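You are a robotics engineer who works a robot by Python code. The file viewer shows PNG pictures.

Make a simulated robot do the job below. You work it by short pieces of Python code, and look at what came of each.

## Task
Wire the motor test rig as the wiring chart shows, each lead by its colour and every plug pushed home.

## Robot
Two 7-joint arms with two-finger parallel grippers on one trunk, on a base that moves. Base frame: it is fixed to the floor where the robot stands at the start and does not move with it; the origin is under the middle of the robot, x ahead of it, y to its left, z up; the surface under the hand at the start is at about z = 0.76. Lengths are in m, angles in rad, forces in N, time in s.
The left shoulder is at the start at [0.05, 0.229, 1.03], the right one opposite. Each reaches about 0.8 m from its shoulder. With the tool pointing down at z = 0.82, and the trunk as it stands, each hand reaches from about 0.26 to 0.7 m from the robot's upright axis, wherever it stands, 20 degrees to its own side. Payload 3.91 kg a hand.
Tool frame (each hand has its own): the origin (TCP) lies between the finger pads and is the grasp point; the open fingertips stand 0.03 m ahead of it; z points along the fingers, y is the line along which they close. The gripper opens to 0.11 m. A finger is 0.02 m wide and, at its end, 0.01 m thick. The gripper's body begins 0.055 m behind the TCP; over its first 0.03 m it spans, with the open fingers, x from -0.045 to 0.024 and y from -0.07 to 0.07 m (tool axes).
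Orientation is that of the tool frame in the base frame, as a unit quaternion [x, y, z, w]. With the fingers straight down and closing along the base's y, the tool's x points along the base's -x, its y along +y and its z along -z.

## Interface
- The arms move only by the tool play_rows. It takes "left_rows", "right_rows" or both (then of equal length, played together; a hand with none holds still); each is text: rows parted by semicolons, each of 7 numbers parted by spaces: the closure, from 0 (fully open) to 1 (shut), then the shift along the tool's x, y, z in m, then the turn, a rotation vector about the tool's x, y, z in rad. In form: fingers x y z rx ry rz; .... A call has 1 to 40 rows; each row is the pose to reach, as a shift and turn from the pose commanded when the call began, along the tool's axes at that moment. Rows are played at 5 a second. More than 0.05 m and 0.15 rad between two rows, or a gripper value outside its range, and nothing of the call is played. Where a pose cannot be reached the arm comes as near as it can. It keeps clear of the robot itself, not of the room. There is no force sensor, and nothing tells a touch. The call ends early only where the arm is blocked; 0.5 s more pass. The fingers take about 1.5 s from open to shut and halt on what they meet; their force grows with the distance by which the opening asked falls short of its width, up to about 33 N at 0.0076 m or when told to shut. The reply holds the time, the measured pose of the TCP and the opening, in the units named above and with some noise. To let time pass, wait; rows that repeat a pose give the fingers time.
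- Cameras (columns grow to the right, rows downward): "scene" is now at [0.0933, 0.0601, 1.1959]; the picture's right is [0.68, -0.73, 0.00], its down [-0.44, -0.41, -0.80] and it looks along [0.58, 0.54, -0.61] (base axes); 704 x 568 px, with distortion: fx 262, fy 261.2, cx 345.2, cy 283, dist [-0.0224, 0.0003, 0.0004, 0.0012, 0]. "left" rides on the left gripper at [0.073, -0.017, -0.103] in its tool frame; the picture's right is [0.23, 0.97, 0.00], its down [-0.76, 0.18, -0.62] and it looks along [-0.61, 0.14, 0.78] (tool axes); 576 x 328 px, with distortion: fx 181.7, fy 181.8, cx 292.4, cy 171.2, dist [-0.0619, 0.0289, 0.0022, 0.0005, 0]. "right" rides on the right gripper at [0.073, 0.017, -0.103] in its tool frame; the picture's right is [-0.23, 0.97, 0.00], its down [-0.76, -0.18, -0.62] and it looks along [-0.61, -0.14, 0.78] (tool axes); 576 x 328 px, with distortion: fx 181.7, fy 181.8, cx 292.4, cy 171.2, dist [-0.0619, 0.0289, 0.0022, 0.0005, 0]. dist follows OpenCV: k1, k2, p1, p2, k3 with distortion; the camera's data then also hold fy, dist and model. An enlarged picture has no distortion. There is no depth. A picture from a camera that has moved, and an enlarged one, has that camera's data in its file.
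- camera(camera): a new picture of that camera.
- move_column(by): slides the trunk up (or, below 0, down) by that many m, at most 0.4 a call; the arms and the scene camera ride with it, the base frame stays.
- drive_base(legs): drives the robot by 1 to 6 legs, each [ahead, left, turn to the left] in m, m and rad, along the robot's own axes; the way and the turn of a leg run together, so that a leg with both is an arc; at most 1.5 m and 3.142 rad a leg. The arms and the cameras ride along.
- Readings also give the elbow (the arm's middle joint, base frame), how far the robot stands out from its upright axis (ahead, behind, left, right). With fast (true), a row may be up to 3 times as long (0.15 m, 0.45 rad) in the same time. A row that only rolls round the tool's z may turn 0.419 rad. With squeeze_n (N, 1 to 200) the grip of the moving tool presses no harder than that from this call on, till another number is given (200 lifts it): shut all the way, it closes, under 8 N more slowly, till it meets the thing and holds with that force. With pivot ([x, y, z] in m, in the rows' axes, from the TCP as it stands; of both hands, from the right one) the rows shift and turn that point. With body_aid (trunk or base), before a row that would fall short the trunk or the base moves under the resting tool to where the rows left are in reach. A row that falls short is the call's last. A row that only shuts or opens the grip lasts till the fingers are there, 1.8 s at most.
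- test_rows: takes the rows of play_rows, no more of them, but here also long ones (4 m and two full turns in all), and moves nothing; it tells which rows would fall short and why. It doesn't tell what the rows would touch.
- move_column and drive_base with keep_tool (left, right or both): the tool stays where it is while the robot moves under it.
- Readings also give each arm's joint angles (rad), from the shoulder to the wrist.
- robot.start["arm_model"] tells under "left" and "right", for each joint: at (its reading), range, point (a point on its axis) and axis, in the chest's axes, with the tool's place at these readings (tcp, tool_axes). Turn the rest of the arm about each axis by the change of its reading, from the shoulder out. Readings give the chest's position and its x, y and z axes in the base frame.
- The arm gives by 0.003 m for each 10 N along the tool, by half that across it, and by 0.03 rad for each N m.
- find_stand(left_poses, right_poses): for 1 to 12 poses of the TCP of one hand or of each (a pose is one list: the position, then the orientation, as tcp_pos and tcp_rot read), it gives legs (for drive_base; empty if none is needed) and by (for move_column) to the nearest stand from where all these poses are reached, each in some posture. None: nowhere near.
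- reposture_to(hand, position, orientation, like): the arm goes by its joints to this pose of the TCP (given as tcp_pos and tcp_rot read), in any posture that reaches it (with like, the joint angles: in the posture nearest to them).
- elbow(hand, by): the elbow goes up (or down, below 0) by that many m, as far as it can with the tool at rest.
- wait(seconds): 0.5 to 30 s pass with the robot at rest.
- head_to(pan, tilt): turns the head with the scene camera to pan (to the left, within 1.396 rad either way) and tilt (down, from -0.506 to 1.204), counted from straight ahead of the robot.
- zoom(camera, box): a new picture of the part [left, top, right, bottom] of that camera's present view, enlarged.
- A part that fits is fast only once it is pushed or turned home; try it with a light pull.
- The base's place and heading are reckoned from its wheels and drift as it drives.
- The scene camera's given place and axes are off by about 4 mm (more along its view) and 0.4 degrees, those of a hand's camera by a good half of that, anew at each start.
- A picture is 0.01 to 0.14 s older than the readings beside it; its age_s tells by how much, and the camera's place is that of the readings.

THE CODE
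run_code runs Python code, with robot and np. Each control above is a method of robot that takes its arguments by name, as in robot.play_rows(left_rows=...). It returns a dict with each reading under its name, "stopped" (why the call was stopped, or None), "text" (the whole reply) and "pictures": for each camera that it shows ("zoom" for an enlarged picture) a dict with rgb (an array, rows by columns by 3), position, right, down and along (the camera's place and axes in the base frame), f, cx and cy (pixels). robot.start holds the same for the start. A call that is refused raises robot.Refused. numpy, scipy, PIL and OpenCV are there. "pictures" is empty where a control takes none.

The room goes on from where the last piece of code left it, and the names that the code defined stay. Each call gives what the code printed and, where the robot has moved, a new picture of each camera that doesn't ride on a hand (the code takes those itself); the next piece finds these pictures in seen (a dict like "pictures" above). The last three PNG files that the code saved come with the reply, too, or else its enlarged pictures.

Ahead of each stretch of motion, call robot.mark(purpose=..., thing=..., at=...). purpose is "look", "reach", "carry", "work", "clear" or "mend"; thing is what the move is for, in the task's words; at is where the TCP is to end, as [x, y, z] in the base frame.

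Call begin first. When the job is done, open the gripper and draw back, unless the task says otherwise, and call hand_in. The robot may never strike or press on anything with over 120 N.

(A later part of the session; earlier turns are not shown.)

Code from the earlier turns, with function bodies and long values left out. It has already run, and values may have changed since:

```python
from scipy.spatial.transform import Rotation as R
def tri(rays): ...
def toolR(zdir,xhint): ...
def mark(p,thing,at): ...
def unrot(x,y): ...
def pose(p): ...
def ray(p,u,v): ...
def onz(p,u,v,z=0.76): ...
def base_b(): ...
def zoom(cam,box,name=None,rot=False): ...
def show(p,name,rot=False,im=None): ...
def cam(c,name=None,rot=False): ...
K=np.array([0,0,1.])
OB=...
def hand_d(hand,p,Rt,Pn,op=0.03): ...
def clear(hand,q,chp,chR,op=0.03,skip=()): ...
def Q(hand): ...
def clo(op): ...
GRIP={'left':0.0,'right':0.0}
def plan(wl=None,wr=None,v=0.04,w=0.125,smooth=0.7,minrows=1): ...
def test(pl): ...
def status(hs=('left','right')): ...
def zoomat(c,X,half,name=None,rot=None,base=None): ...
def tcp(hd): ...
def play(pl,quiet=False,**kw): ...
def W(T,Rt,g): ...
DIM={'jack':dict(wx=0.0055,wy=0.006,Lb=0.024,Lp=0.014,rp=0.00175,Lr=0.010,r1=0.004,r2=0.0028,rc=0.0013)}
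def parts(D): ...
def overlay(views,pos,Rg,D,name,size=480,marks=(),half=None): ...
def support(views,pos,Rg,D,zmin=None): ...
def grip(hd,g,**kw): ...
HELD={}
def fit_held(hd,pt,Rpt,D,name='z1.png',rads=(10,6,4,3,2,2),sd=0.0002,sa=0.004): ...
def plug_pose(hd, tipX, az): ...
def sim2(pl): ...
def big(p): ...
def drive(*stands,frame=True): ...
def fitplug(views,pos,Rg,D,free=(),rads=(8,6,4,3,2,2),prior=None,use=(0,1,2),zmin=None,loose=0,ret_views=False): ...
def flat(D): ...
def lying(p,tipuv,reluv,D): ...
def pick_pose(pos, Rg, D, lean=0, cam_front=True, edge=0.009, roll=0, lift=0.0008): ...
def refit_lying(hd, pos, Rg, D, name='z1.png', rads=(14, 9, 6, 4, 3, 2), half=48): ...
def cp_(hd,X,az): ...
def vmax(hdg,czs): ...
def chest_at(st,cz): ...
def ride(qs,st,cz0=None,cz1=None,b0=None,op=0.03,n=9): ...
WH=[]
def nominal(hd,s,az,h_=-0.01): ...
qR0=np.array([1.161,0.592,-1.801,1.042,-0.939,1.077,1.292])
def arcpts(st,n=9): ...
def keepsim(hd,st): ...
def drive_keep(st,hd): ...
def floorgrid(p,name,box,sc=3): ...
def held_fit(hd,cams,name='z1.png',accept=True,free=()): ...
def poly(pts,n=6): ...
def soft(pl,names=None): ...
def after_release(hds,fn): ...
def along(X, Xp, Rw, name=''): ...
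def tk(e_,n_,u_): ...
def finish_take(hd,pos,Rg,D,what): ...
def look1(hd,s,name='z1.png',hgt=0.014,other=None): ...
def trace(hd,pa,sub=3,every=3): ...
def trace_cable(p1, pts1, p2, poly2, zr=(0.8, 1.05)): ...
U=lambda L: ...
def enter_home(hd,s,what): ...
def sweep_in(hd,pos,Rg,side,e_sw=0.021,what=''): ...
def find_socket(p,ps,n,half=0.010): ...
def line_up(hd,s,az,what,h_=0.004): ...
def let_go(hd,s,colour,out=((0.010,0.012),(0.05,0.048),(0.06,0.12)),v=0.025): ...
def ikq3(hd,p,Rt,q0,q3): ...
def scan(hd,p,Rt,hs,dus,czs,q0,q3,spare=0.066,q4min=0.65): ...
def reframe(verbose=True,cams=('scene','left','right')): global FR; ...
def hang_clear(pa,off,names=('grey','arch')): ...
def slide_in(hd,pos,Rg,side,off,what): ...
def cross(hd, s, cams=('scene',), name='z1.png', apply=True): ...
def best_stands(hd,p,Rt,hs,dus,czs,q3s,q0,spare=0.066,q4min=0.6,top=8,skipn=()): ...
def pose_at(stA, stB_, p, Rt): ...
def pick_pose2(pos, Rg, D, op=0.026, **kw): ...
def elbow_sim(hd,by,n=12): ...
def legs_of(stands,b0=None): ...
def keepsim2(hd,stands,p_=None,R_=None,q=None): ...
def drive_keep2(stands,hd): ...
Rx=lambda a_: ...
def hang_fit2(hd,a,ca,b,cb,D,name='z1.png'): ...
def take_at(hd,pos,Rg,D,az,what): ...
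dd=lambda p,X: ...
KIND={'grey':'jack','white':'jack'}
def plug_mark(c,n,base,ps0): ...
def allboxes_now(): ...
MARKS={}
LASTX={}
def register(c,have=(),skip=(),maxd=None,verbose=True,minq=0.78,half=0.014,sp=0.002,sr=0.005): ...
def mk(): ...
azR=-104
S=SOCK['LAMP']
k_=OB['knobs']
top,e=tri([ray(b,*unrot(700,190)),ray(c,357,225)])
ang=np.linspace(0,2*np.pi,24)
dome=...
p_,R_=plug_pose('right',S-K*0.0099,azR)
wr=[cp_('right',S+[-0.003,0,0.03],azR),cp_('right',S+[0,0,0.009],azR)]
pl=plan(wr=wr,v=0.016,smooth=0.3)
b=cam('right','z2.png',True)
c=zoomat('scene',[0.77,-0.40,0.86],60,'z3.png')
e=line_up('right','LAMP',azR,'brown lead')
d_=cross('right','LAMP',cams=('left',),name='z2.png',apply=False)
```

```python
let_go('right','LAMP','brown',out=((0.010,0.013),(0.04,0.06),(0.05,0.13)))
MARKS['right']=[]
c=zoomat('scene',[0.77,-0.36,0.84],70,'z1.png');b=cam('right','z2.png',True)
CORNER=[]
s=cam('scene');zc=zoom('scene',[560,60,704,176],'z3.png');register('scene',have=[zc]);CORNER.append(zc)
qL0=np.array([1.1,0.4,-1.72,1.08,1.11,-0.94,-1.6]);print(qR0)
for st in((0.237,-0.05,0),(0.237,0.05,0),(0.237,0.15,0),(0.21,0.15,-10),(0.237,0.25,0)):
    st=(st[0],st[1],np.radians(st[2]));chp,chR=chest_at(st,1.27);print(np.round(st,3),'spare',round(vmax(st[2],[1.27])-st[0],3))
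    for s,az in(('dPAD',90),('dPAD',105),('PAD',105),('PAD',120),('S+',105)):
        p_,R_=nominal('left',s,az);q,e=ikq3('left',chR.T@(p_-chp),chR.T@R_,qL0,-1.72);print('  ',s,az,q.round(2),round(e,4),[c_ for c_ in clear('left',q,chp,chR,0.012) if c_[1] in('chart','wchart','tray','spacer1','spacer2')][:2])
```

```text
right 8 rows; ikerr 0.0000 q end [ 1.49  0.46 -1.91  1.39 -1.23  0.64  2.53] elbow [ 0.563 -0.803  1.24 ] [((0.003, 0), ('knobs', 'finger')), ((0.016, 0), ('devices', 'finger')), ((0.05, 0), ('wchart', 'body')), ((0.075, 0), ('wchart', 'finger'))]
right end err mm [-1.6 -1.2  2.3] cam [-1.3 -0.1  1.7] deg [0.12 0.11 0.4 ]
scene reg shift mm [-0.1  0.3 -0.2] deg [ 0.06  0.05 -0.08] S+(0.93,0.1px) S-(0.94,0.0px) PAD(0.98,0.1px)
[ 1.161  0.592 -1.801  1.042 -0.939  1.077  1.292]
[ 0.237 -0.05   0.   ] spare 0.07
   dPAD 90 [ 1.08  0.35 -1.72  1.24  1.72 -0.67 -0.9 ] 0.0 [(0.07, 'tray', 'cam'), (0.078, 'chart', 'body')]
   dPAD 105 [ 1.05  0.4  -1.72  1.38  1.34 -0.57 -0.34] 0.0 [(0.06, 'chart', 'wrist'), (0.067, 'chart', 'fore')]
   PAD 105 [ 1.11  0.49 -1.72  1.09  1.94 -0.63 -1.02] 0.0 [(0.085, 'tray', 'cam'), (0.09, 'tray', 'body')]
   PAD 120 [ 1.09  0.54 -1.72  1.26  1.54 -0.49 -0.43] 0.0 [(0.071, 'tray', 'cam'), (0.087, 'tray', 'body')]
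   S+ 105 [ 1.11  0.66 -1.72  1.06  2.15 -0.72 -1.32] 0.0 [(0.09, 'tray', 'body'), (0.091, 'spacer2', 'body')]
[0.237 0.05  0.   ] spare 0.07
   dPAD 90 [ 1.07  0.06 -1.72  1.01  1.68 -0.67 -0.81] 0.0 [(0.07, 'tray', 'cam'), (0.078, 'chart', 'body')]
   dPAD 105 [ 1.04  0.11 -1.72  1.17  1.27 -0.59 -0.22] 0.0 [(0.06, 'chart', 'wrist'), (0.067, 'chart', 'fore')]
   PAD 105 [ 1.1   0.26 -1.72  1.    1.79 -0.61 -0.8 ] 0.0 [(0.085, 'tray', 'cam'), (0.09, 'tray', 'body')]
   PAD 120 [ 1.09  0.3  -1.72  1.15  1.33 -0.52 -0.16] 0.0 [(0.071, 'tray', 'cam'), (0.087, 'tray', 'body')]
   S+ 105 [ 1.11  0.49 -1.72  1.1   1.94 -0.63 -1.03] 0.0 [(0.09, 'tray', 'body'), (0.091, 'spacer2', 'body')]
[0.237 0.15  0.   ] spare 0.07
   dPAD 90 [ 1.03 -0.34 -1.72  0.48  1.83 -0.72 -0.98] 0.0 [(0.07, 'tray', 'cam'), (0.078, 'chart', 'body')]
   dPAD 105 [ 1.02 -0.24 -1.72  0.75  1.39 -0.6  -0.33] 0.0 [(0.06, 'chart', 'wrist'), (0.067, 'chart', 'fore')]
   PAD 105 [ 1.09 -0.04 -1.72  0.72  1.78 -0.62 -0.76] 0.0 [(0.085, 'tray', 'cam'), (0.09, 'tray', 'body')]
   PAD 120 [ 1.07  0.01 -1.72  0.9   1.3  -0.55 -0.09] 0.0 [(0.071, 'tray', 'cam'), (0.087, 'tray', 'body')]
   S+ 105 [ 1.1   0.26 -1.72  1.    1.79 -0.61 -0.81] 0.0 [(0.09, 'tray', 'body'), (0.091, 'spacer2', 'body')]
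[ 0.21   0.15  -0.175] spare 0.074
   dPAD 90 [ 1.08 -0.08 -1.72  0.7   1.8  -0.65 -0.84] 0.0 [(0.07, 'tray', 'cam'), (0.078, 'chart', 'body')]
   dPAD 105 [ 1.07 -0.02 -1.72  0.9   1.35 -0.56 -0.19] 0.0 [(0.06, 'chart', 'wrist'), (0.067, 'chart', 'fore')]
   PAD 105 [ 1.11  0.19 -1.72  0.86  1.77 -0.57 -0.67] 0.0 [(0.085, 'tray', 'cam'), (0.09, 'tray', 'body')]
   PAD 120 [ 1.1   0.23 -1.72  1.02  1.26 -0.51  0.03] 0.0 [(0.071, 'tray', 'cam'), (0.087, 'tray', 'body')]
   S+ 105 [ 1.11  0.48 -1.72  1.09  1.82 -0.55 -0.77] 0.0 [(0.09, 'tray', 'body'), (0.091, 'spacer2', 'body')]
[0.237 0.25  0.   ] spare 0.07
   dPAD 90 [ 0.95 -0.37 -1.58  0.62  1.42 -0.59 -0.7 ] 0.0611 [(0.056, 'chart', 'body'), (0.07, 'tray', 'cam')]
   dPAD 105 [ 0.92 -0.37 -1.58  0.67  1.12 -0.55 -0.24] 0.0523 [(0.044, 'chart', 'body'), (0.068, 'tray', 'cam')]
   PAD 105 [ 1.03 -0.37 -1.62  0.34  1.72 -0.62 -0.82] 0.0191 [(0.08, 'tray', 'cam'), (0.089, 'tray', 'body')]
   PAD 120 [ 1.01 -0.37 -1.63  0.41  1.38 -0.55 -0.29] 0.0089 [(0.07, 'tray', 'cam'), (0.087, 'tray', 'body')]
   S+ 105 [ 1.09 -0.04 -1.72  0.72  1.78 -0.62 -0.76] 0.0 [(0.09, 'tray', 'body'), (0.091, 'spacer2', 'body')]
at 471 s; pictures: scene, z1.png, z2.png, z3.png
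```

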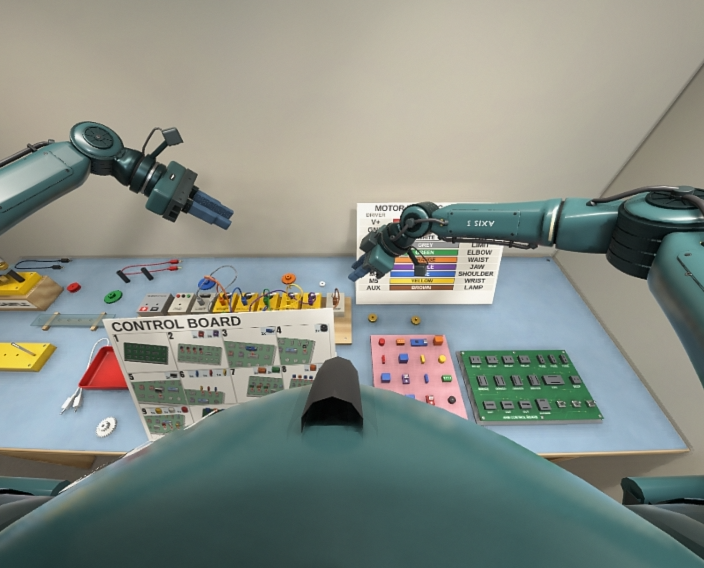

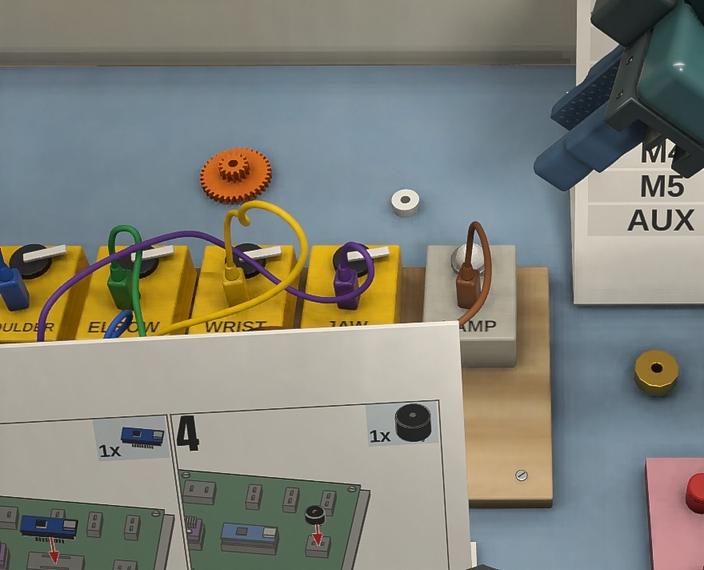

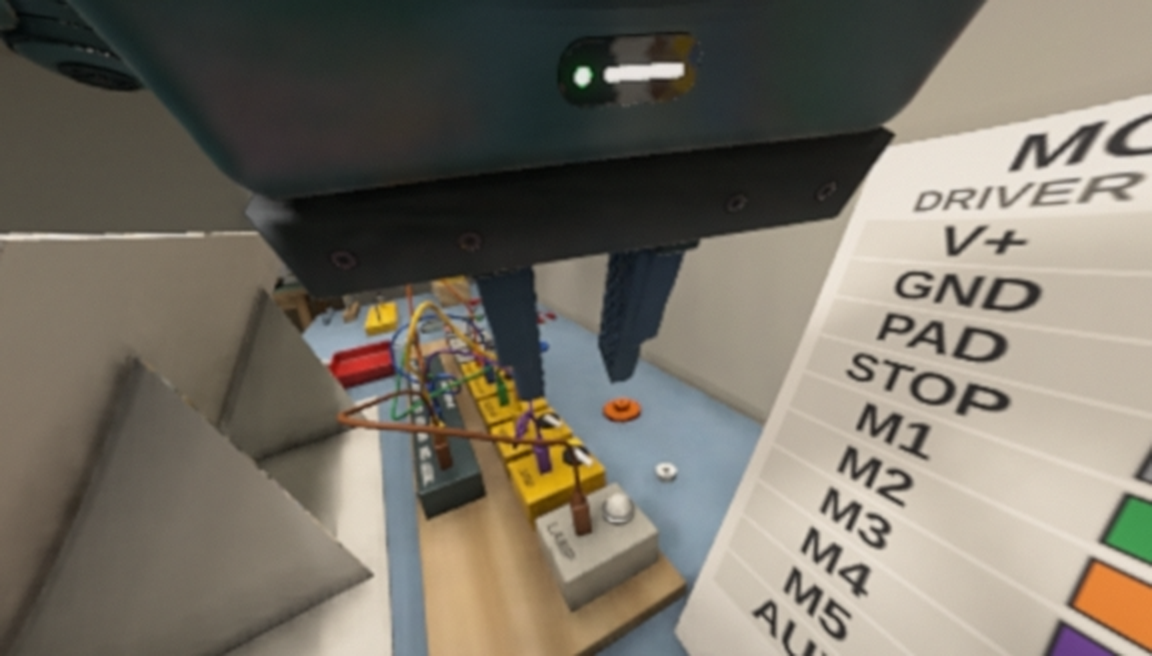

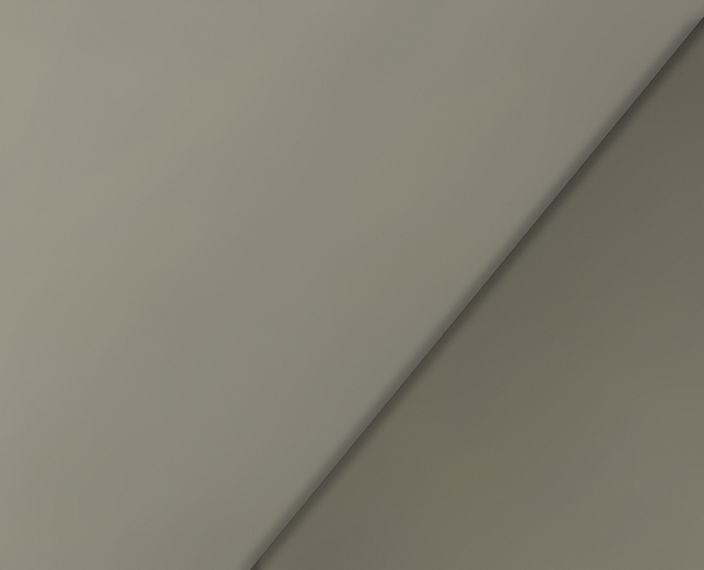

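```python
D=DIM['jack']
c=zoomat('scene',[0.56,0.21,0.765],45,'z1.png');register('scene',have=[c],verbose=False)
for w_ in WH: print(w_[0].round(4),w_[1][:,2].round(3))
o=fitplug([(c,pose(c),[])],*WH[0],D,rads=(6,4,3,2),prior=flat(D));print(o[0].round(4),support(o[3],*o[:3]))
pos,Rg=WH[0]
for st in((0.14,0.33,0),(0.16,0.28,0),(0.16,0.25,10)):
  st=(st[0],st[1],np.radians(st[2]));chp,chR=chest_at(st,1.27)
  for cf in(True,False):
    T,Rt=pick_pose(pos,Rg,D,cam_front=cf)
    for dz in(0.34,0.0):
        q,e=ikq3('right',chR.T@(T+K*dz-0.03*Rt[:,2]-chp),chR.T@Rt,np.array([1.2,0.4,-1.6,1.4,-1.3,1.2,2.8 if cf else 0.5]),-1.5);print(np.round(st,2),cf,dz,q.round(2),round(e,4),clear('right',q,chp,chR)[:2])
```

```text
[0.5028 0.2225 0.7657] [-0.993  0.116  0.   ]
[0.5078 0.1929 0.7657] [-0.92  -0.392  0.   ]
[0.5025 0.221  0.7657] 0.7897445379618976
[0.14 0.33 0.  ] True 0.34 [ 2.28  0.53 -2.54  1.86 -0.23  0.81  2.97] 0.1809 [(0.184, 'chart', 'body'), (0.212, 'chart', 'wrist')]
[0.14 0.33 0.  ] True 0.0 [ 0.76  0.53 -1.5   1.67  0.84 -1.31  1.32] 0.0 [(0.035, 'tray', 'finger'), (0.06, 'tray', 'body')]
[0.14 0.33 0.  ] False 0.34 [ 1.67  0.66 -1.5   2.11 -1.44  1.64  1.58] 0.0 [(0.236, 'chart', 'finger'), (0.239, 'chart', 'body')]
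[0.14 0.33 0.  ] False 0.0 [ 0.76  0.53 -1.5   1.66 -2.31  1.31  1.32] 0.0 [(0.035, 'tray', 'finger'), (0.064, 'tray', 'body')]
[0.16 0.28 0.  ] True 0.34 [ 2.94 -0.36 -2.54  2.39  0.98  0.13  2.97] 0.0808 [(0.235, 'chart', 'body'), (0.257, 'chart', 'finger')]
[0.16 0.28 0.  ] True 0.0 [ 0.73  0.41 -1.5   1.65  0.77 -1.38  1.41] 0.0 [(0.035, 'tray', 'finger'), (0.06, 'tray', 'body')]
[0.16 0.28 0.  ] False 0.34 [ 1.67  0.49 -1.5   2.09 -1.43  1.63  1.73] 0.0 [(0.233, 'chart', 'elb'), (0.233, 'chart', 'upper')]
[0.16 0.28 0.  ] False 0.0 [ 0.73  0.41 -1.5   1.65 -2.37  1.38  1.41] 0.0 [(0.035, 'tray', 'finger'), (0.064, 'tray', 'body')]
[0.16 0.25 0.17] True 0.34 [ 1.68  0.59 -1.5   2.18  1.72 -1.63  1.89] 0.0 [(0.221, 'chart', 'elb'), (0.221, 'chart', 'upper')]
[0.16 0.25 0.17] True 0.0 [ 0.71  0.5  -1.5   1.73  0.76 -1.36  1.58] 0.0 [(0.035, 'tray', 'finger'), (0.041, 'chart', 'elb')]
[0.16 0.25 0.17] False 0.34 [ 1.68  0.59 -1.5   2.18 -1.42  1.63  1.89] 0.0 [(0.221, 'chart', 'elb'), (0.221, 'chart', 'upper')]
[0.16 0.25 0.17] False 0.0 [ 0.71  0.5  -1.5   1.73 -2.38  1.36  1.58] 0.0 [(0.035, 'tray', 'finger'), (0.041, 'chart', 'elb')]
at 471 s; pictures: z1.png
```

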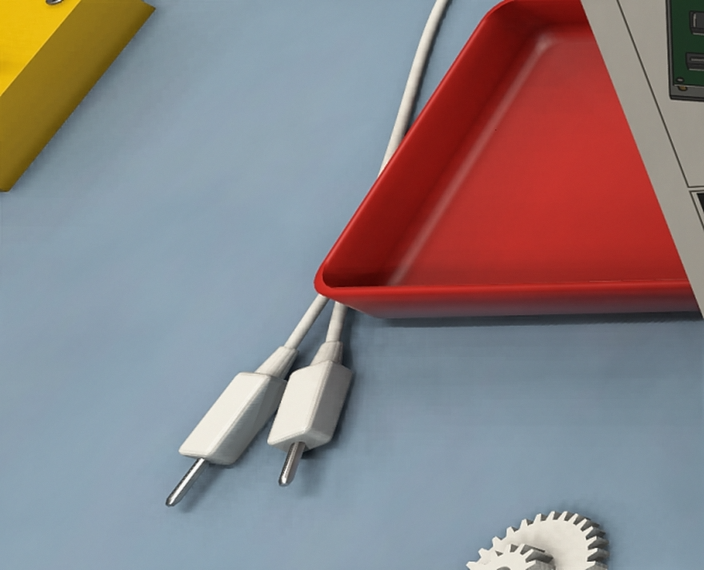

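```python
stW=(0.15,0.30,0.0);kwW=dict(cam_front=False)
pos,Rg=o[0],o[1];T,Rt=pick_pose(pos,Rg,D,**kwW)
pP,RP=pose_at(base_b(),stW,W([T[0]+0.02,T[1],1.10],Rt,0)[0],Rt);print(pP+0.03*RP[:,2])
R0=tcp('right')[1]
wr=[W([0.745,-0.49,1.04],R.from_matrix([R0,R0,RP]).mean().as_matrix(),clo(0.024)),(pP,RP,clo(0.02))]
pl=plan(wr=wr,v=0.045,w=0.14);qs=sim2(pl);test(pl);trace('right',pl['right'],every=4)
ride({'left':Q('left'),'right':qs['right'][-1]},stW,n=15)
```

```text
[ 0.6012 -0.5312  1.1   ]
right 15 rows; ikerr 0.0000 q end [ 1.95  0.53 -1.81  2.02 -1.3   1.39  1.53] elbow [ 0.538 -0.821  1.368] [((0.095, 10), ('chart', 'finger')), ((0.098, 0), ('chart', 'body')), ((0.126, 0), ('wchart', 'finger')), ((0.127, 0), ('wchart', 'body'))]
hands apart (0.235, 7, 'right', 'body') grip distance [0.3  0.3  0.3  0.29 0.3  0.3  0.31 0.31 0.32 0.33 0.34 0.35 0.36 0.37 0.37] max 0.369
test: every row is in reach
    [ 1.5   0.47 -1.91  1.4  -1.22  0.67  2.49] 0.0
    [ 1.68  0.52 -1.83  1.51 -1.17  1.01  2.13] 0.0
    [ 1.8   0.54 -1.83  1.72 -1.22  1.21  1.83] 0.0
    [ 1.91  0.53 -1.82  1.95 -1.28  1.36  1.59] 0.0
    [ 1.95  0.53 -1.81  2.02 -1.3   1.39  1.53] 0.0
  max joint step 0.1
left ride [((0.141, 2), ('chart', 'body')), ((0.161, 4), ('chart', 'finger')), ((0.162, 0), ('chart', 'elb'))]
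right ride [((0.075, 2), ('chart', 'finger')), ((0.16, 1), ('chart', 'body')), ((0.184, 2), ('chart', 'wrist'))]
legs spare 0.078
at 471 s; pictures: scene
```

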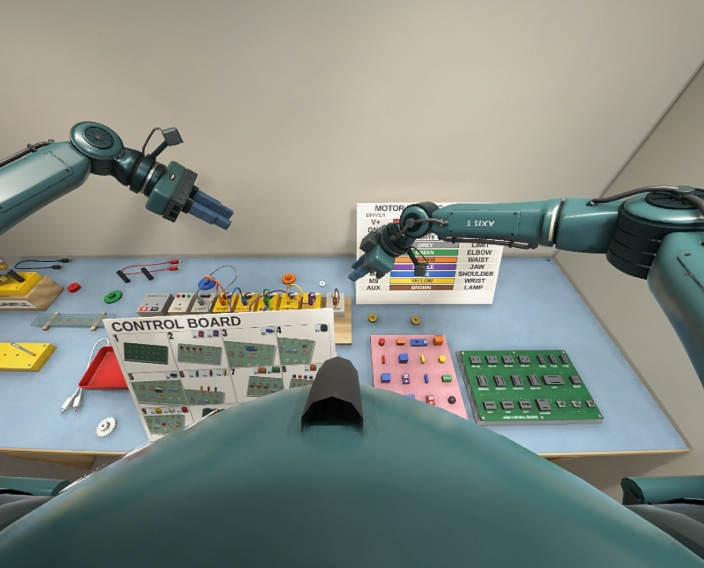

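```python
mark('reach','white lead',pP);play(pl)
mark('reach','white lead',W([T[0]+0.02,T[1],1.10],Rt,0)[0]);r=drive(stW);print(r.get('stopped'));status()
pos,Rg=refit_lying('right',pos,Rg,D,name='z1.png',rads=(20,14,9,6,4,3,2))
c=zoomat('scene',[0.92,0.55,0.80],70,'z2.png');l=cam('left','z3.png',True)
```

```text
right end err mm [-0.8 -0.6  0.8] cam [-0.9  0.2  1.1] deg [ 0.11 -0.03  0.15]
left no sockets
right no sockets
reframe [ 4.5 -9.6] mm -0.28 deg from ['V+', 'GND', 'dPAD', 'PAD'] worst 0.2 mm base [ 0.1552  0.3041 -0.0046]
None
left tips [0.7059 0.5403 1.1003] open 0.0257 q [ 1.4   0.98 -1.36  1.35  2.16 -1.24  2.  ] elbow [0.393 0.781 1.24 ] [(0.201, 'sample', 'finger'), (0.229, 'sample', 'body')]
right tips [0.5239 0.2256 1.1006] open 0.0202 q [ 1.95  0.53 -1.81  2.02 -1.29  1.4   1.52] elbow [ 0.46  -0.067  1.368] [(0.234, 'chart', 'body'), (0.236, 'chart', 'finger')]
t 481.2 chest [0.1526 0.3051 1.2682]
moved mm [-0.7  2.6  0. ] dir [-0.994  0.107  0.   ] support 0.72 height by size -2.5
at 481 s; pictures: scene, z1.png, z2.png, z3.png
```

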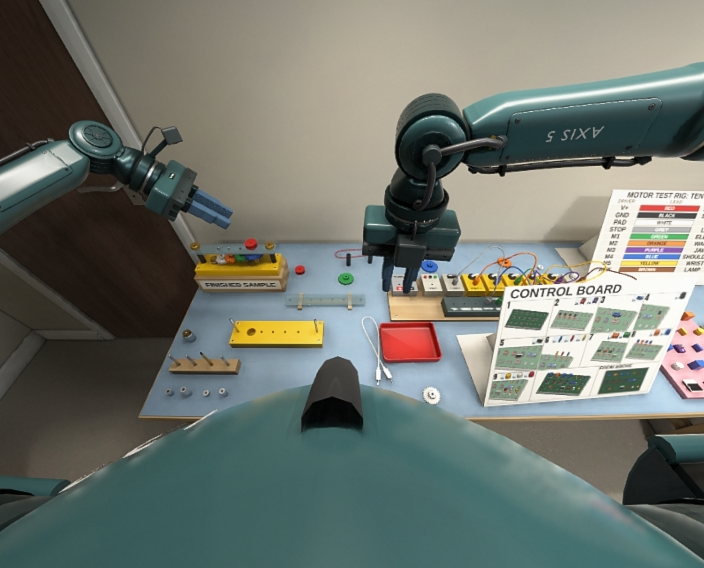

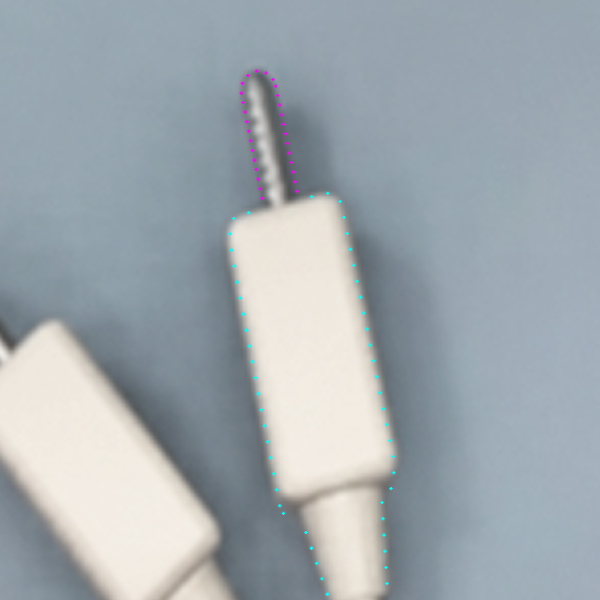

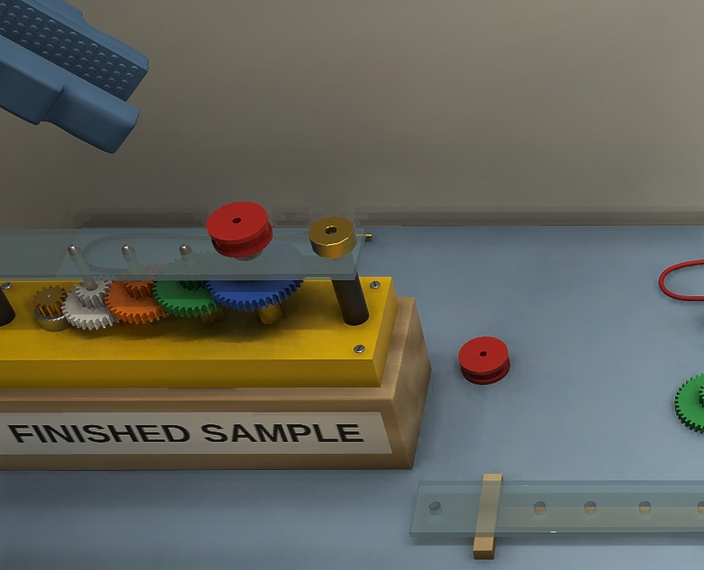

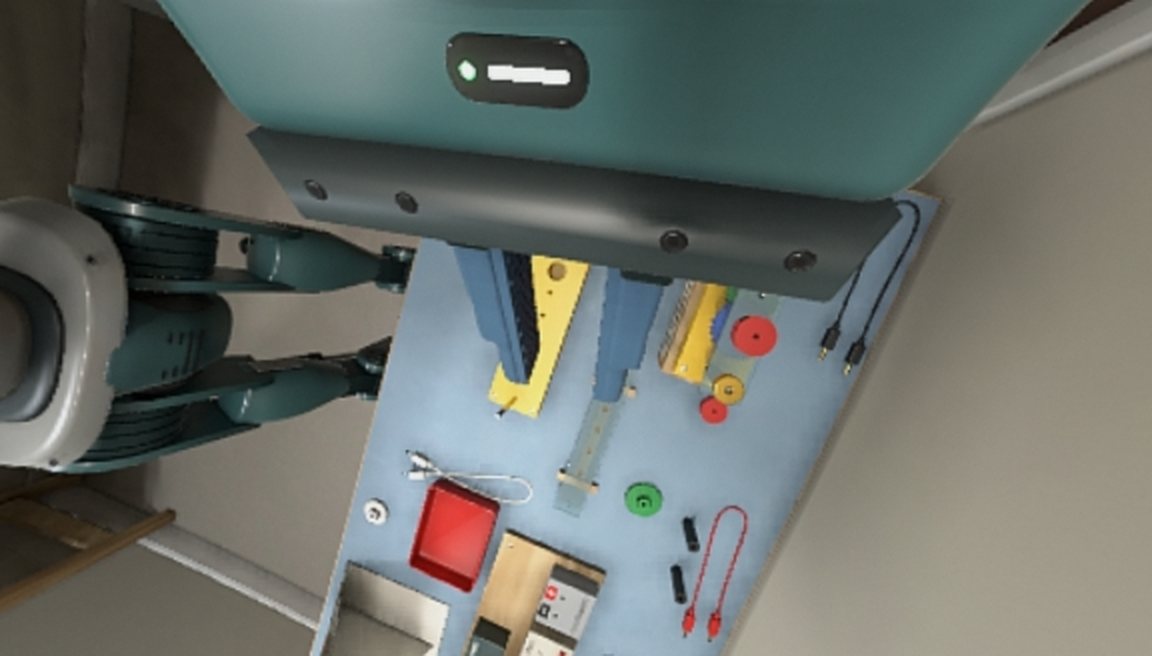

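```python
sS=zoomat('scene',[0.84,0.62,0.84],60,'z1.png');register('scene',have=[sS])
lB=zoomat('left',[0.985,0.59,0.765],48,'z2.png');lS=zoomat('left',[0.85,0.56,0.86],70,'z3.png');lR=zoomat('left',[0.96,0.2,0.765],60);lAll=cam('left')
ps,obs=register('left',have=[lB,lS,lR,lAll],maxd=0.9)
```

```text
scene reg shift mm [ 1.  -0.6 -1.1] deg [ 0.02 -0.02 -0.03] V+(0.93,0.0px) GND(0.94,0.1px) dPAD(0.93,0.1px) S+(0.94,0.1px) PAD(0.98,0.1px)
left reg shift mm [-0.9  0.2 -0.2] deg [ 0.05  0.15 -0.14] S+(0.92,0.2px) S-(0.87,0.2px)
at 481 s; pictures: z1.png, z2.png, z3.png
```

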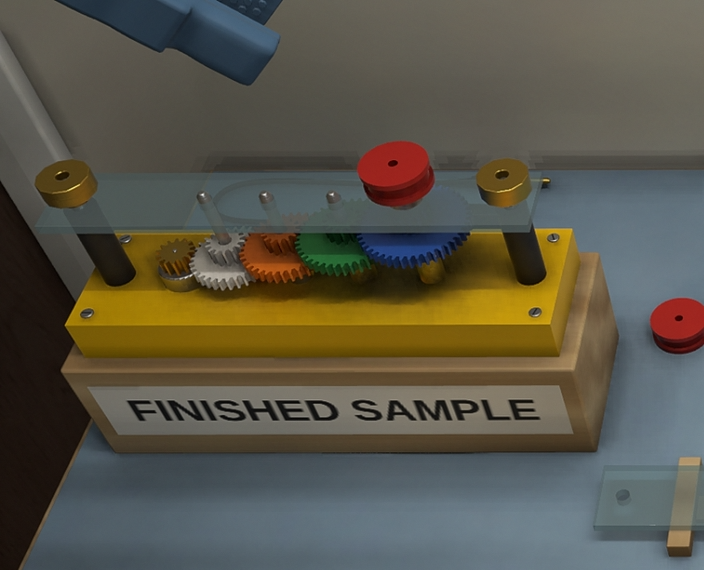

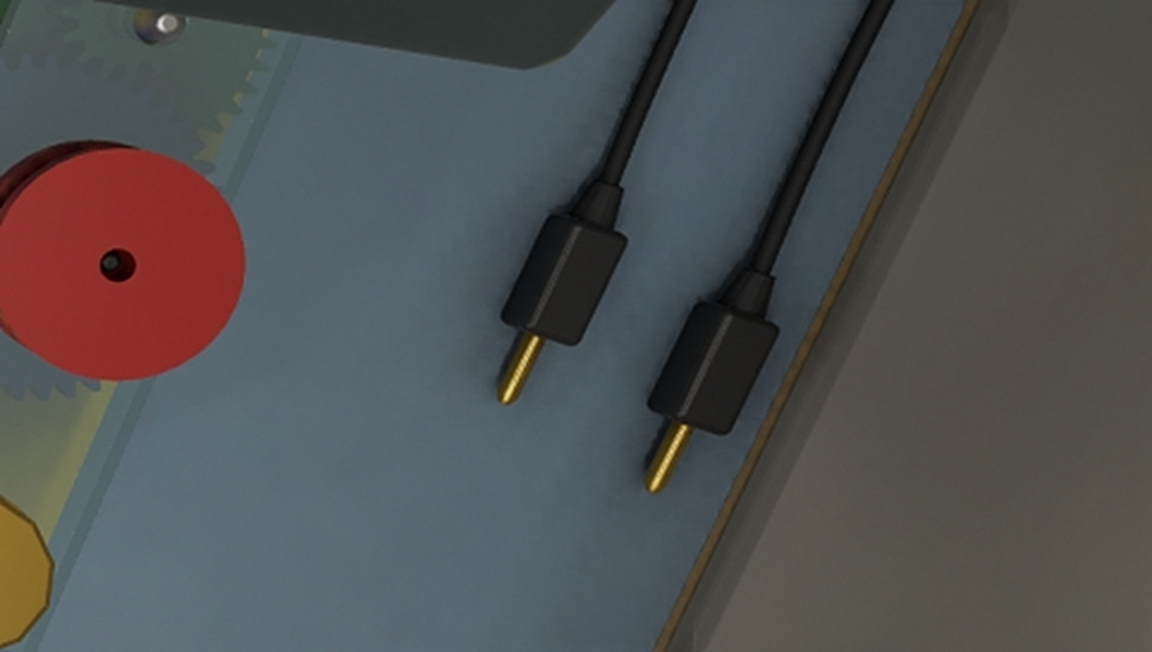

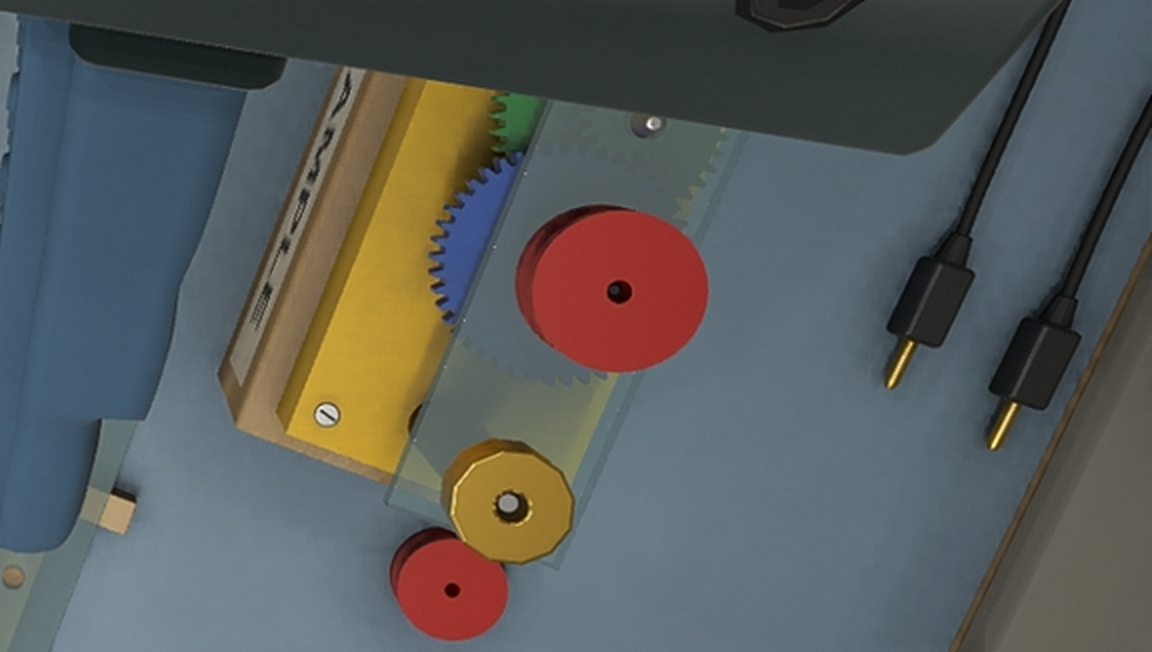

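```python
for nm,u1,u2 in(('pulley',(619,291),(393,163)),('nut',(509,504),(502,175)),('glass rear',(558,568),(543,175)),('glass front',(386,503),(532,226)),('yellow fr',(279,413),(557,325)),('wood top fr',(238,425),(574,370)),('wood bot fr',(220,375),(597,451))):
    X,e=tri([ray(lS,*unrot(*u1)),ray(sS,*u2)]);print(nm,X.round(4),round(e[0]*2000,1))
Xy=tri([ray(lS,*unrot(279,413)),ray(sS,557,325)])[0];print('yellow rear',onz(sS,573,229,z=Xy[2]).round(4));Xw=tri([ray(lS,*unrot(238,425)),ray(sS,574,370)])[0];print('wood rear',onz(sS,597,253,z=Xw[2]).round(4),onz(sS,618,340).round(4),onz(sS,112,451).round(4))
print('table back',onz(lB,*unrot(975,0)).round(4),onz(lB,*unrot(662,650)).round(4))
DIM['ban']=dict(wx=0.0059,wy=0.0059,Lb=0.023,Lp=0.016,rp=0.002,Lr=0.009,r1=0.0042,r2=0.0028,rc=0.0013)
BK=[]
for i,(ta,ra) in enumerate((((505,403),(612,187)),((652,491),(763,274)))):
    p1,R1,L=lying(lB,unrot(*ta),unrot(*ra),DIM['ban']);print(L)
    o=fitplug([(lB,pose(lB),[])],p1,R1,DIM['ban'],rads=(8,6,4,3,2,2),prior=flat(DIM['ban']),free=('Lp','rp','wx','wy','Lb','Lr'))
    print(o[0].round(4),o[1][:,2].round(3),{k:round(float(v),4) for k,v in o[2].items()},support(o[3],*o[:3]));overlay(o[3],*o[:3],'z%d.png'%(i+1));BK.append((o[0],o[1]))
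show(lR,'z3.png',True)
s=cam('scene');print('door frame',[ (lambda o_,d_:(o_+d_*(1.035-o_[0])/d_[0]).round(3))(*ray(s,*x)) for x in((150,190),(100,110))])
```

```text
pulley [0.8335 0.5737 0.9294] 4.0
nut [0.833  0.5218 0.9216] 4.2
glass rear [0.8547 0.5086 0.9031] 3.2
glass front [0.8144 0.5079 0.9041] 5.6
yellow fr [0.7969 0.5062 0.849 ] 12.0
wood top fr [0.7897 0.4976 0.8256] 4.4
wood bot fr [0.79   0.4976 0.7577] 4.5
yellow rear [0.8743 0.5054 0.849 ]
wood rear [0.8797 0.4971 0.8256] [0.8741 0.4954 0.76  ] [0.7906 0.7656 0.76  ]
table back [1.0288 0.6793 0.76  ] [1.0292 0.5301 0.76  ]
0.05024263884321417
[0.9765 0.5846 0.7659] [-0.01 -1.    0.  ] {'wx': 0.0064, 'wy': 0.0054, 'Lb': 0.0255, 'Lp': 0.0153, 'rp': 0.0006, 'Lr': 0.0098, 'r1': 0.0042, 'r2': 0.0028, 'rc': 0.0013} 0.9434197904598078
0.05047686399448997
[1.0103 0.5773 0.7659] [-0.003 -1.    -0.   ] {'wx': 0.0089, 'wy': 0.0038, 'Lb': 0.0254, 'Lp': 0.0154, 'rp': 0.0006, 'Lr': 0.0153, 'r1': 0.0042, 'r2': 0.0028, 'rc': 0.0013} 0.8548841472629202
door frame [array([1.035, 0.936, 0.983]), array([1.035, 0.943, 1.213])]
at 481 s; pictures: z1.png, z2.png, z3.png
```

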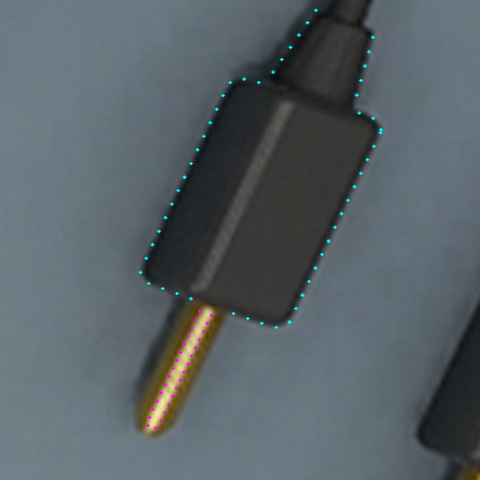

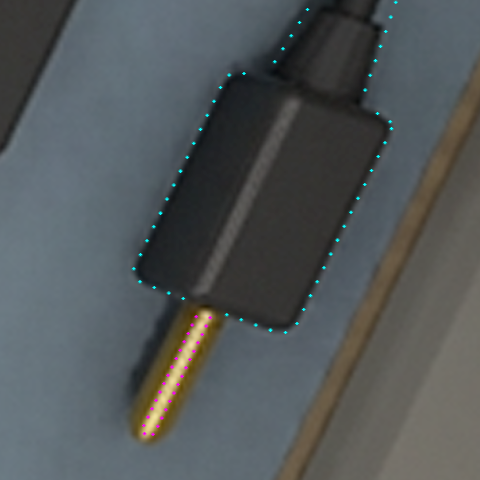

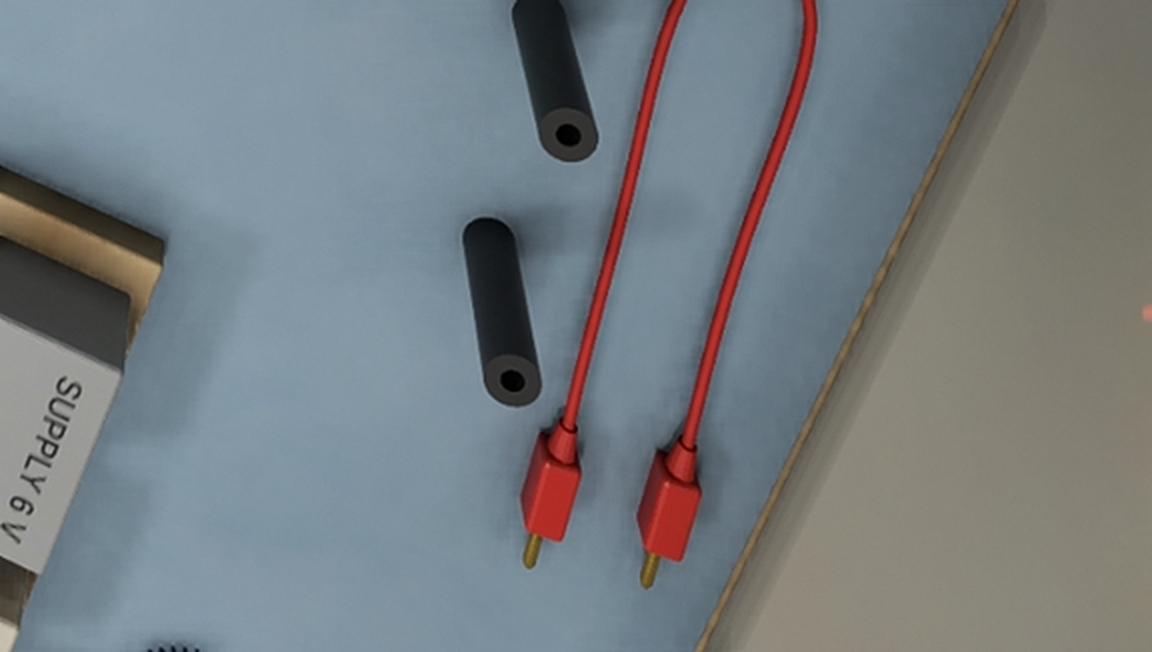

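```python
DIM['ban'].update(Lb=0.0252,Lp=0.0158);KIND.update(black='ban',red='ban')
def boxpts(lo,hi,s=0.012):
    ax=[np.linspace(a_,b_,max(2,int((b_-a_)/s)+1)) for a_,b_ in zip(lo,hi)];return np.stack(np.meshgrid(*ax,indexing='ij'),-1).reshape(-1,3)
OB['sample']=np.concatenate([boxpts((0.79,0.496,0.80),(0.879,0.767,0.826)),boxpts((0.797,0.505,0.849),(0.875,0.757,0.85)),boxpts((0.813,0.507,0.90),(0.856,0.757,0.906)),boxpts((0.816,0.557,0.92),(0.851,0.591,0.931)),boxpts((0.821,0.51,0.92),(0.845,0.534,0.923)),boxpts((0.821,0.73,0.92),(0.845,0.755,0.923)),boxpts((0.805,0.545,0.87),(0.865,0.68,0.89))])
T,Rt=pick_pose(pos,Rg,D,**kwW)
pl=plan(wr=[W(T+K*0.024,Rt,clo(0.02))],v=0.045);sim2(pl);test(pl)
mark('reach','white lead, first plug',pl['right'][-1][0]);play(pl);status(['right'])
pos,Rg=refit_lying('right',pos,Rg,D,name='z1.png')
pB,RB=refit_lying('right',WH[1][0]+(pos-WH[0][0]),WH[1][1],D,name='z2.png');cam('right','z3.png',True)
T,Rt=pick_pose(pos,Rg,D,**kwW);L=(parts(D)[0]@RB.T+pB-T)@Rt;m=np.abs(L[:,0])<0.0105;print('other plug y range in the fingers span',L[m,1].min(),L[m,1].max(),'corners',(np.array([[sx*D['wx'],sy*D['wx'],z_] for sx in(1,) for sy in(-1,1) for z_ in(0,-D['Lb'])])@RB.T+pB-T).dot(Rt).round(4))
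```

```text
right 10 rows; ikerr 0.0000 q end [ 1.33  0.34 -2.19  1.73 -1.98  0.94  1.7 ] elbow [ 0.488 -0.015  1.188] [((0.039, 8), ('tray', 'finger')), ((0.087, 9), ('tray', 'body')), ((0.089, 9), ('chart', 'elb')), ((0.104, 9), ('chart', 'fore'))]
hands apart (0.271, 2, 'left', 'finger') grip distance [0.37 0.37 0.38 0.39 0.41 0.42 0.45 0.47 0.49 0.49] max 0.494
test: every row is in reach
right end err mm [ 1.3 -3.6 -0.5] cam [ 1.6 -1.   0.7] deg [0.17 0.19 0.3 ]
right tips [0.5008 0.2237 0.7848] open 0.0202 q [ 1.33  0.35 -2.19  1.74 -1.98  0.94  1.69] elbow [ 0.489 -0.015  1.187] [(0.037, 'tray', 'finger'), (0.085, 'chart', 'elb')]
t 483.7 chest [0.1545 0.3042 1.2671]
moved mm [0.4 2.  0.1] dir [-0.995  0.104 -0.001] support 0.55 height by size 3.4
moved mm [-1.5 -0.  -0.1] dir [-0.927 -0.376  0.   ] support 0.47 height by size 0.3
other plug y range in the fingers span 0.02329846933677703 0.033638267044311415 corners [[ 0.0102  0.0341 -0.0106]
 [ 0.0329  0.022  -0.0106]
 [ 0.0048  0.0241 -0.0106]
 [ 0.0275  0.012  -0.0106]]
at 484 s; pictures: scene, z1.png, z2.png, z3.png
```

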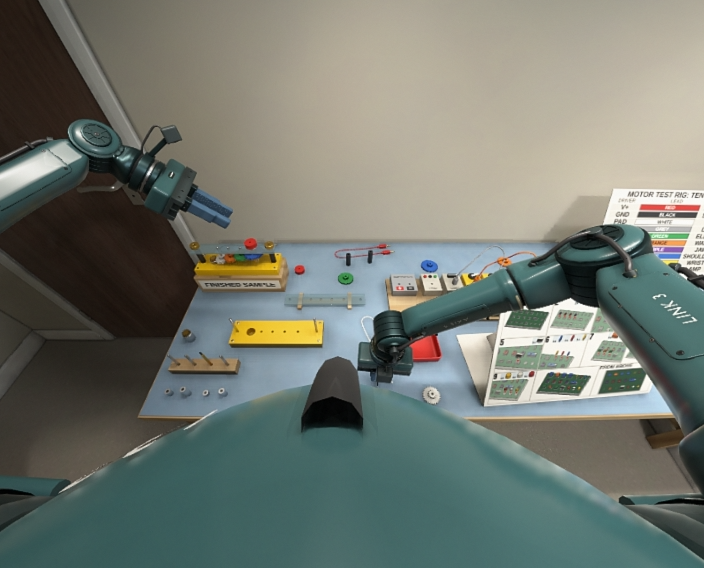

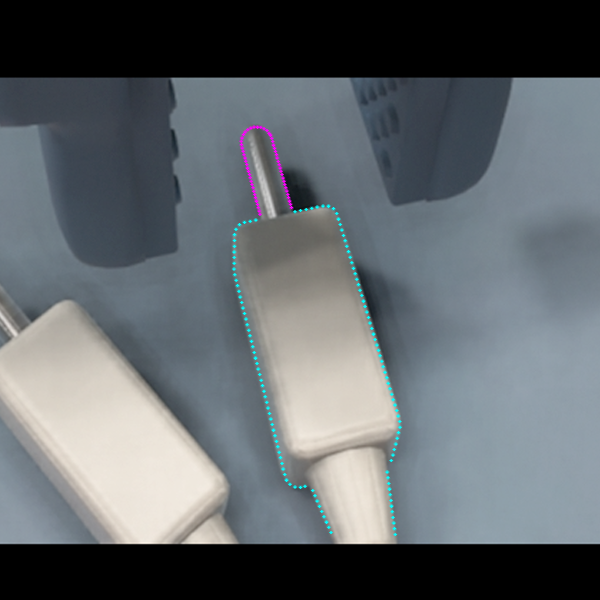

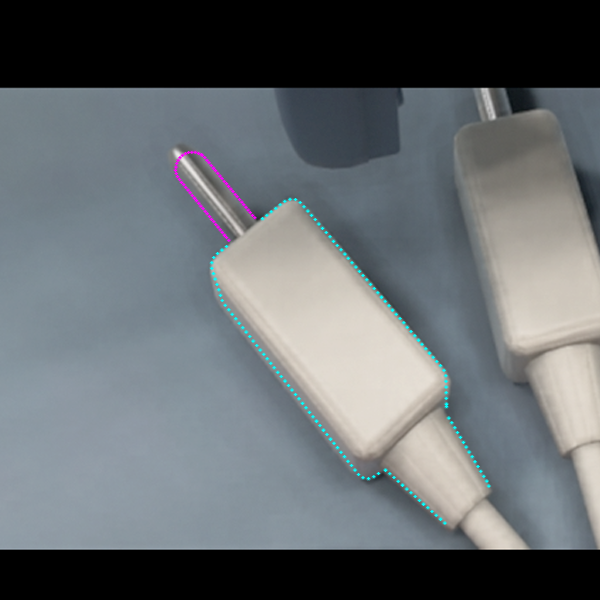

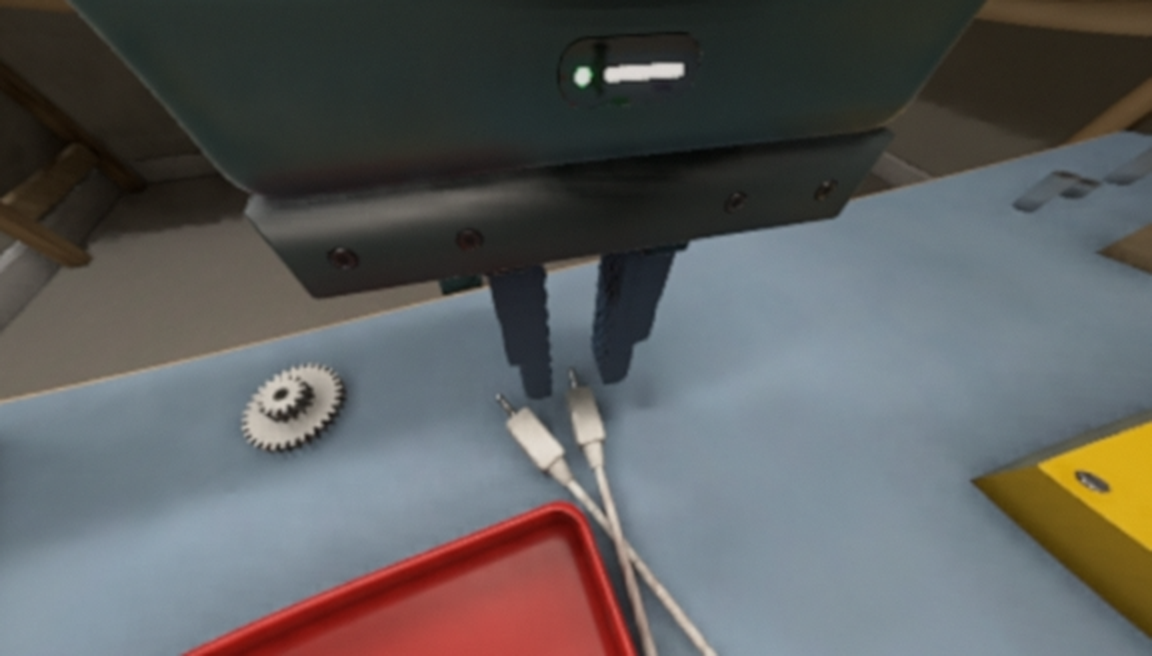

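```python
T=T-0.0015*Rt[:,1]
pl=plan(wr=[W(T,Rt,GRIP['right'])],v=0.01);mark('reach','white lead, first plug',pl['right'][-1][0]);play(pl)
pos,Rg=refit_lying('right',pos,Rg,D,name='z1.png',rads=(10,6,4,3,2))
cp,cR=tcp('right');pt,Rpt=cR.T@(pos-cp),cR.T@Rg;print((pt*1000).round(1))
if abs(pt[1]-0.0015)<0.0025 and pt[2]<0.028:
    grip('right',1.0);o=fit_held('right',pt,Rpt,D,'z2.png')
```

```text
right end err mm [ 0.4 -1.8  0.7] cam [-0.2 -2.4  0.5] deg [0.17 0.19 0.11]
moved mm [ 1.  -0.5  0. ] dir [-0.995  0.102 -0.002] support 0.52 height by size 3.7
[ 2.   1.9 25. ]
right held: front [ 2.    0.22 24.96] alpha -89.9 side -0.4 support 0.81 open 0.0112
at 486 s; pictures: scene, z1.png, z2.png
```

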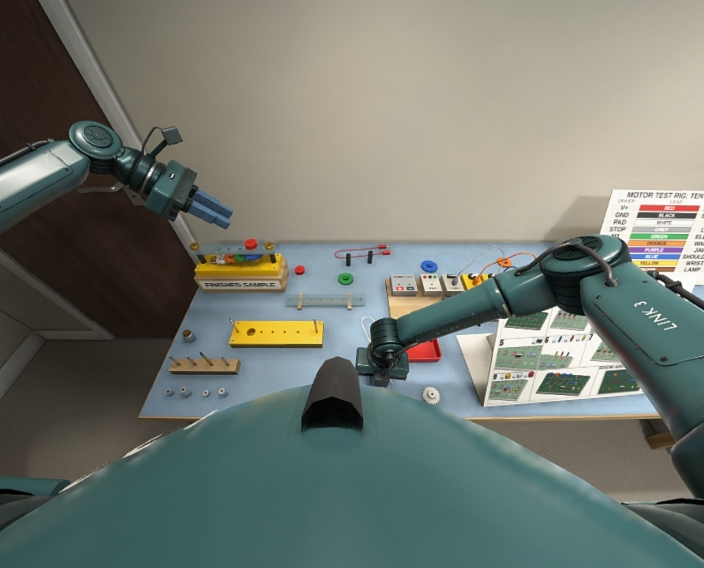

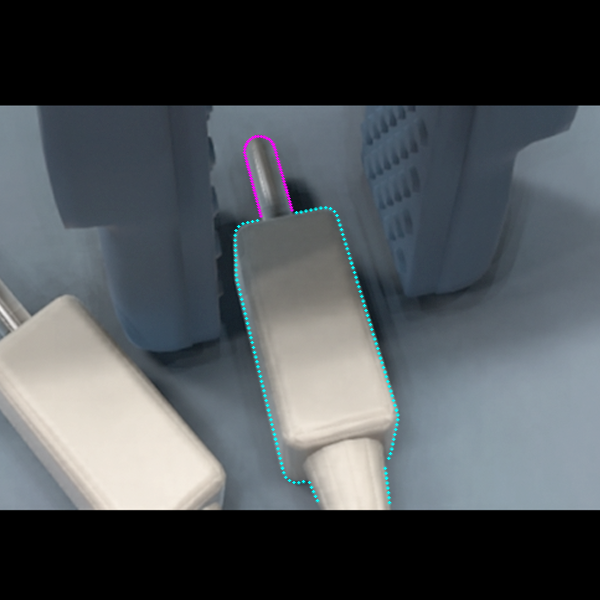

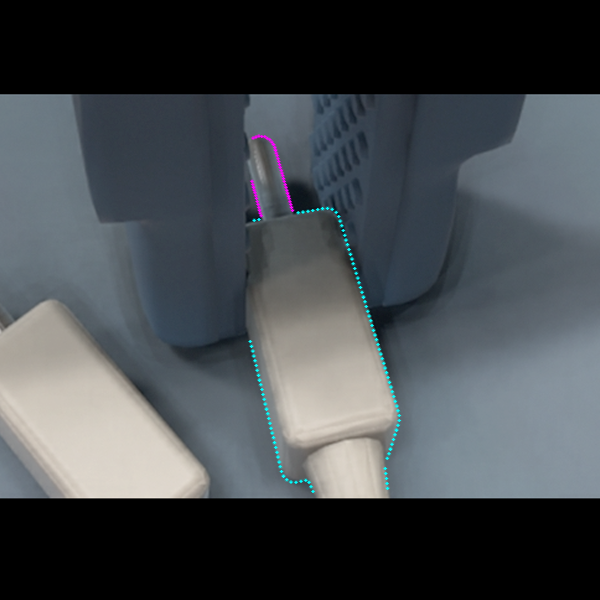

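```python
DIM['jack'].update(wx=0.0058,wy=0.0058);HELD['right']['D']=dict(DIM['jack'])
def holdR(caz,roll,lean=0):
    # camera and cable side toward azimuth caz; rolled about the plug's axis so that the hand's body goes toward the robot/right
    e=np.array([np.cos(np.radians(caz)),np.sin(np.radians(caz)),0]);Rv=toolR(-K,e);n=np.cross(K,e)
    return R.from_rotvec(-e*np.radians(roll)).as_matrix()@R.from_rotvec(n*np.radians(lean)).as_matrix()@Rv
R1=holdR(40,0,-15);print(R1[:,2].round(2),R1[:,0].round(2))
Rt=tcp('right')[1]
pl=plan(wr=[W([0.505,0.228,0.85],Rt,1),W([0.52,0.22,0.98],R.from_matrix([Rt,R1]).mean().as_matrix(),1),W([0.54,0.19,1.085],R1,1)],v=0.028);qs=sim2(pl);test(pl)
stL=(0.236,0.05,0.0)
keepsim2('right',[stL],pl['right'][-1][0],R1,qs['right'][-1]);
```

```text
[ 0.2   0.17 -0.97] [0.74 0.62 0.26]
right 14 rows; ikerr 0.0000 q end [ 1.99  0.78 -1.93  2.23 -1.54  1.15  0.73] elbow [ 0.419 -0.131  1.358] [((0.038, 0), ('tray', 'finger')), ((0.072, 0), ('tray', 'body')), ((0.083, 0), ('chart', 'elb')), ((0.098, 0), ('chart', 'fore'))]
hands apart (0.285, 5, 'right', 'body') grip distance [0.5  0.49 0.47 0.45 0.44 0.43 0.41 0.4  0.4  0.39 0.39 0.39 0.39 0.4 ] max 0.501
test: every row is in reach
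[ 0.171  0.253 -0.004] [ 1.99  0.6  -1.89  2.23 -1.56  1.14  0.92] 0.0 (0.177, 'chart', 'body') (0.184, 'sample', 'finger') 0.135
[ 0.187  0.202 -0.003] [ 1.98  0.42 -1.85  2.19 -1.56  1.14  1.07] 0.0 (0.177, 'chart', 'body') (0.189, 'sample', 'finger') 0.119
[ 0.204  0.151 -0.002] [ 1.97  0.23 -1.81  2.12 -1.55  1.15  1.18] 0.0 (0.177, 'chart', 'body') (0.207, 'sample', 'body') 0.103
[ 0.22   0.101 -0.001] [ 1.97  0.06 -1.77  2.01 -1.53  1.16  1.26] 0.0 (0.177, 'chart', 'body') (0.194, 'wall', 'body') 0.087
[0.236 0.05  0.   ] [ 1.96 -0.11 -1.74  1.88 -1.51  1.18  1.3 ] 0.0 (0.177, 'chart', 'body') (0.178, 'wall', 'body') 0.071
at 486 s; pictures: scene
```

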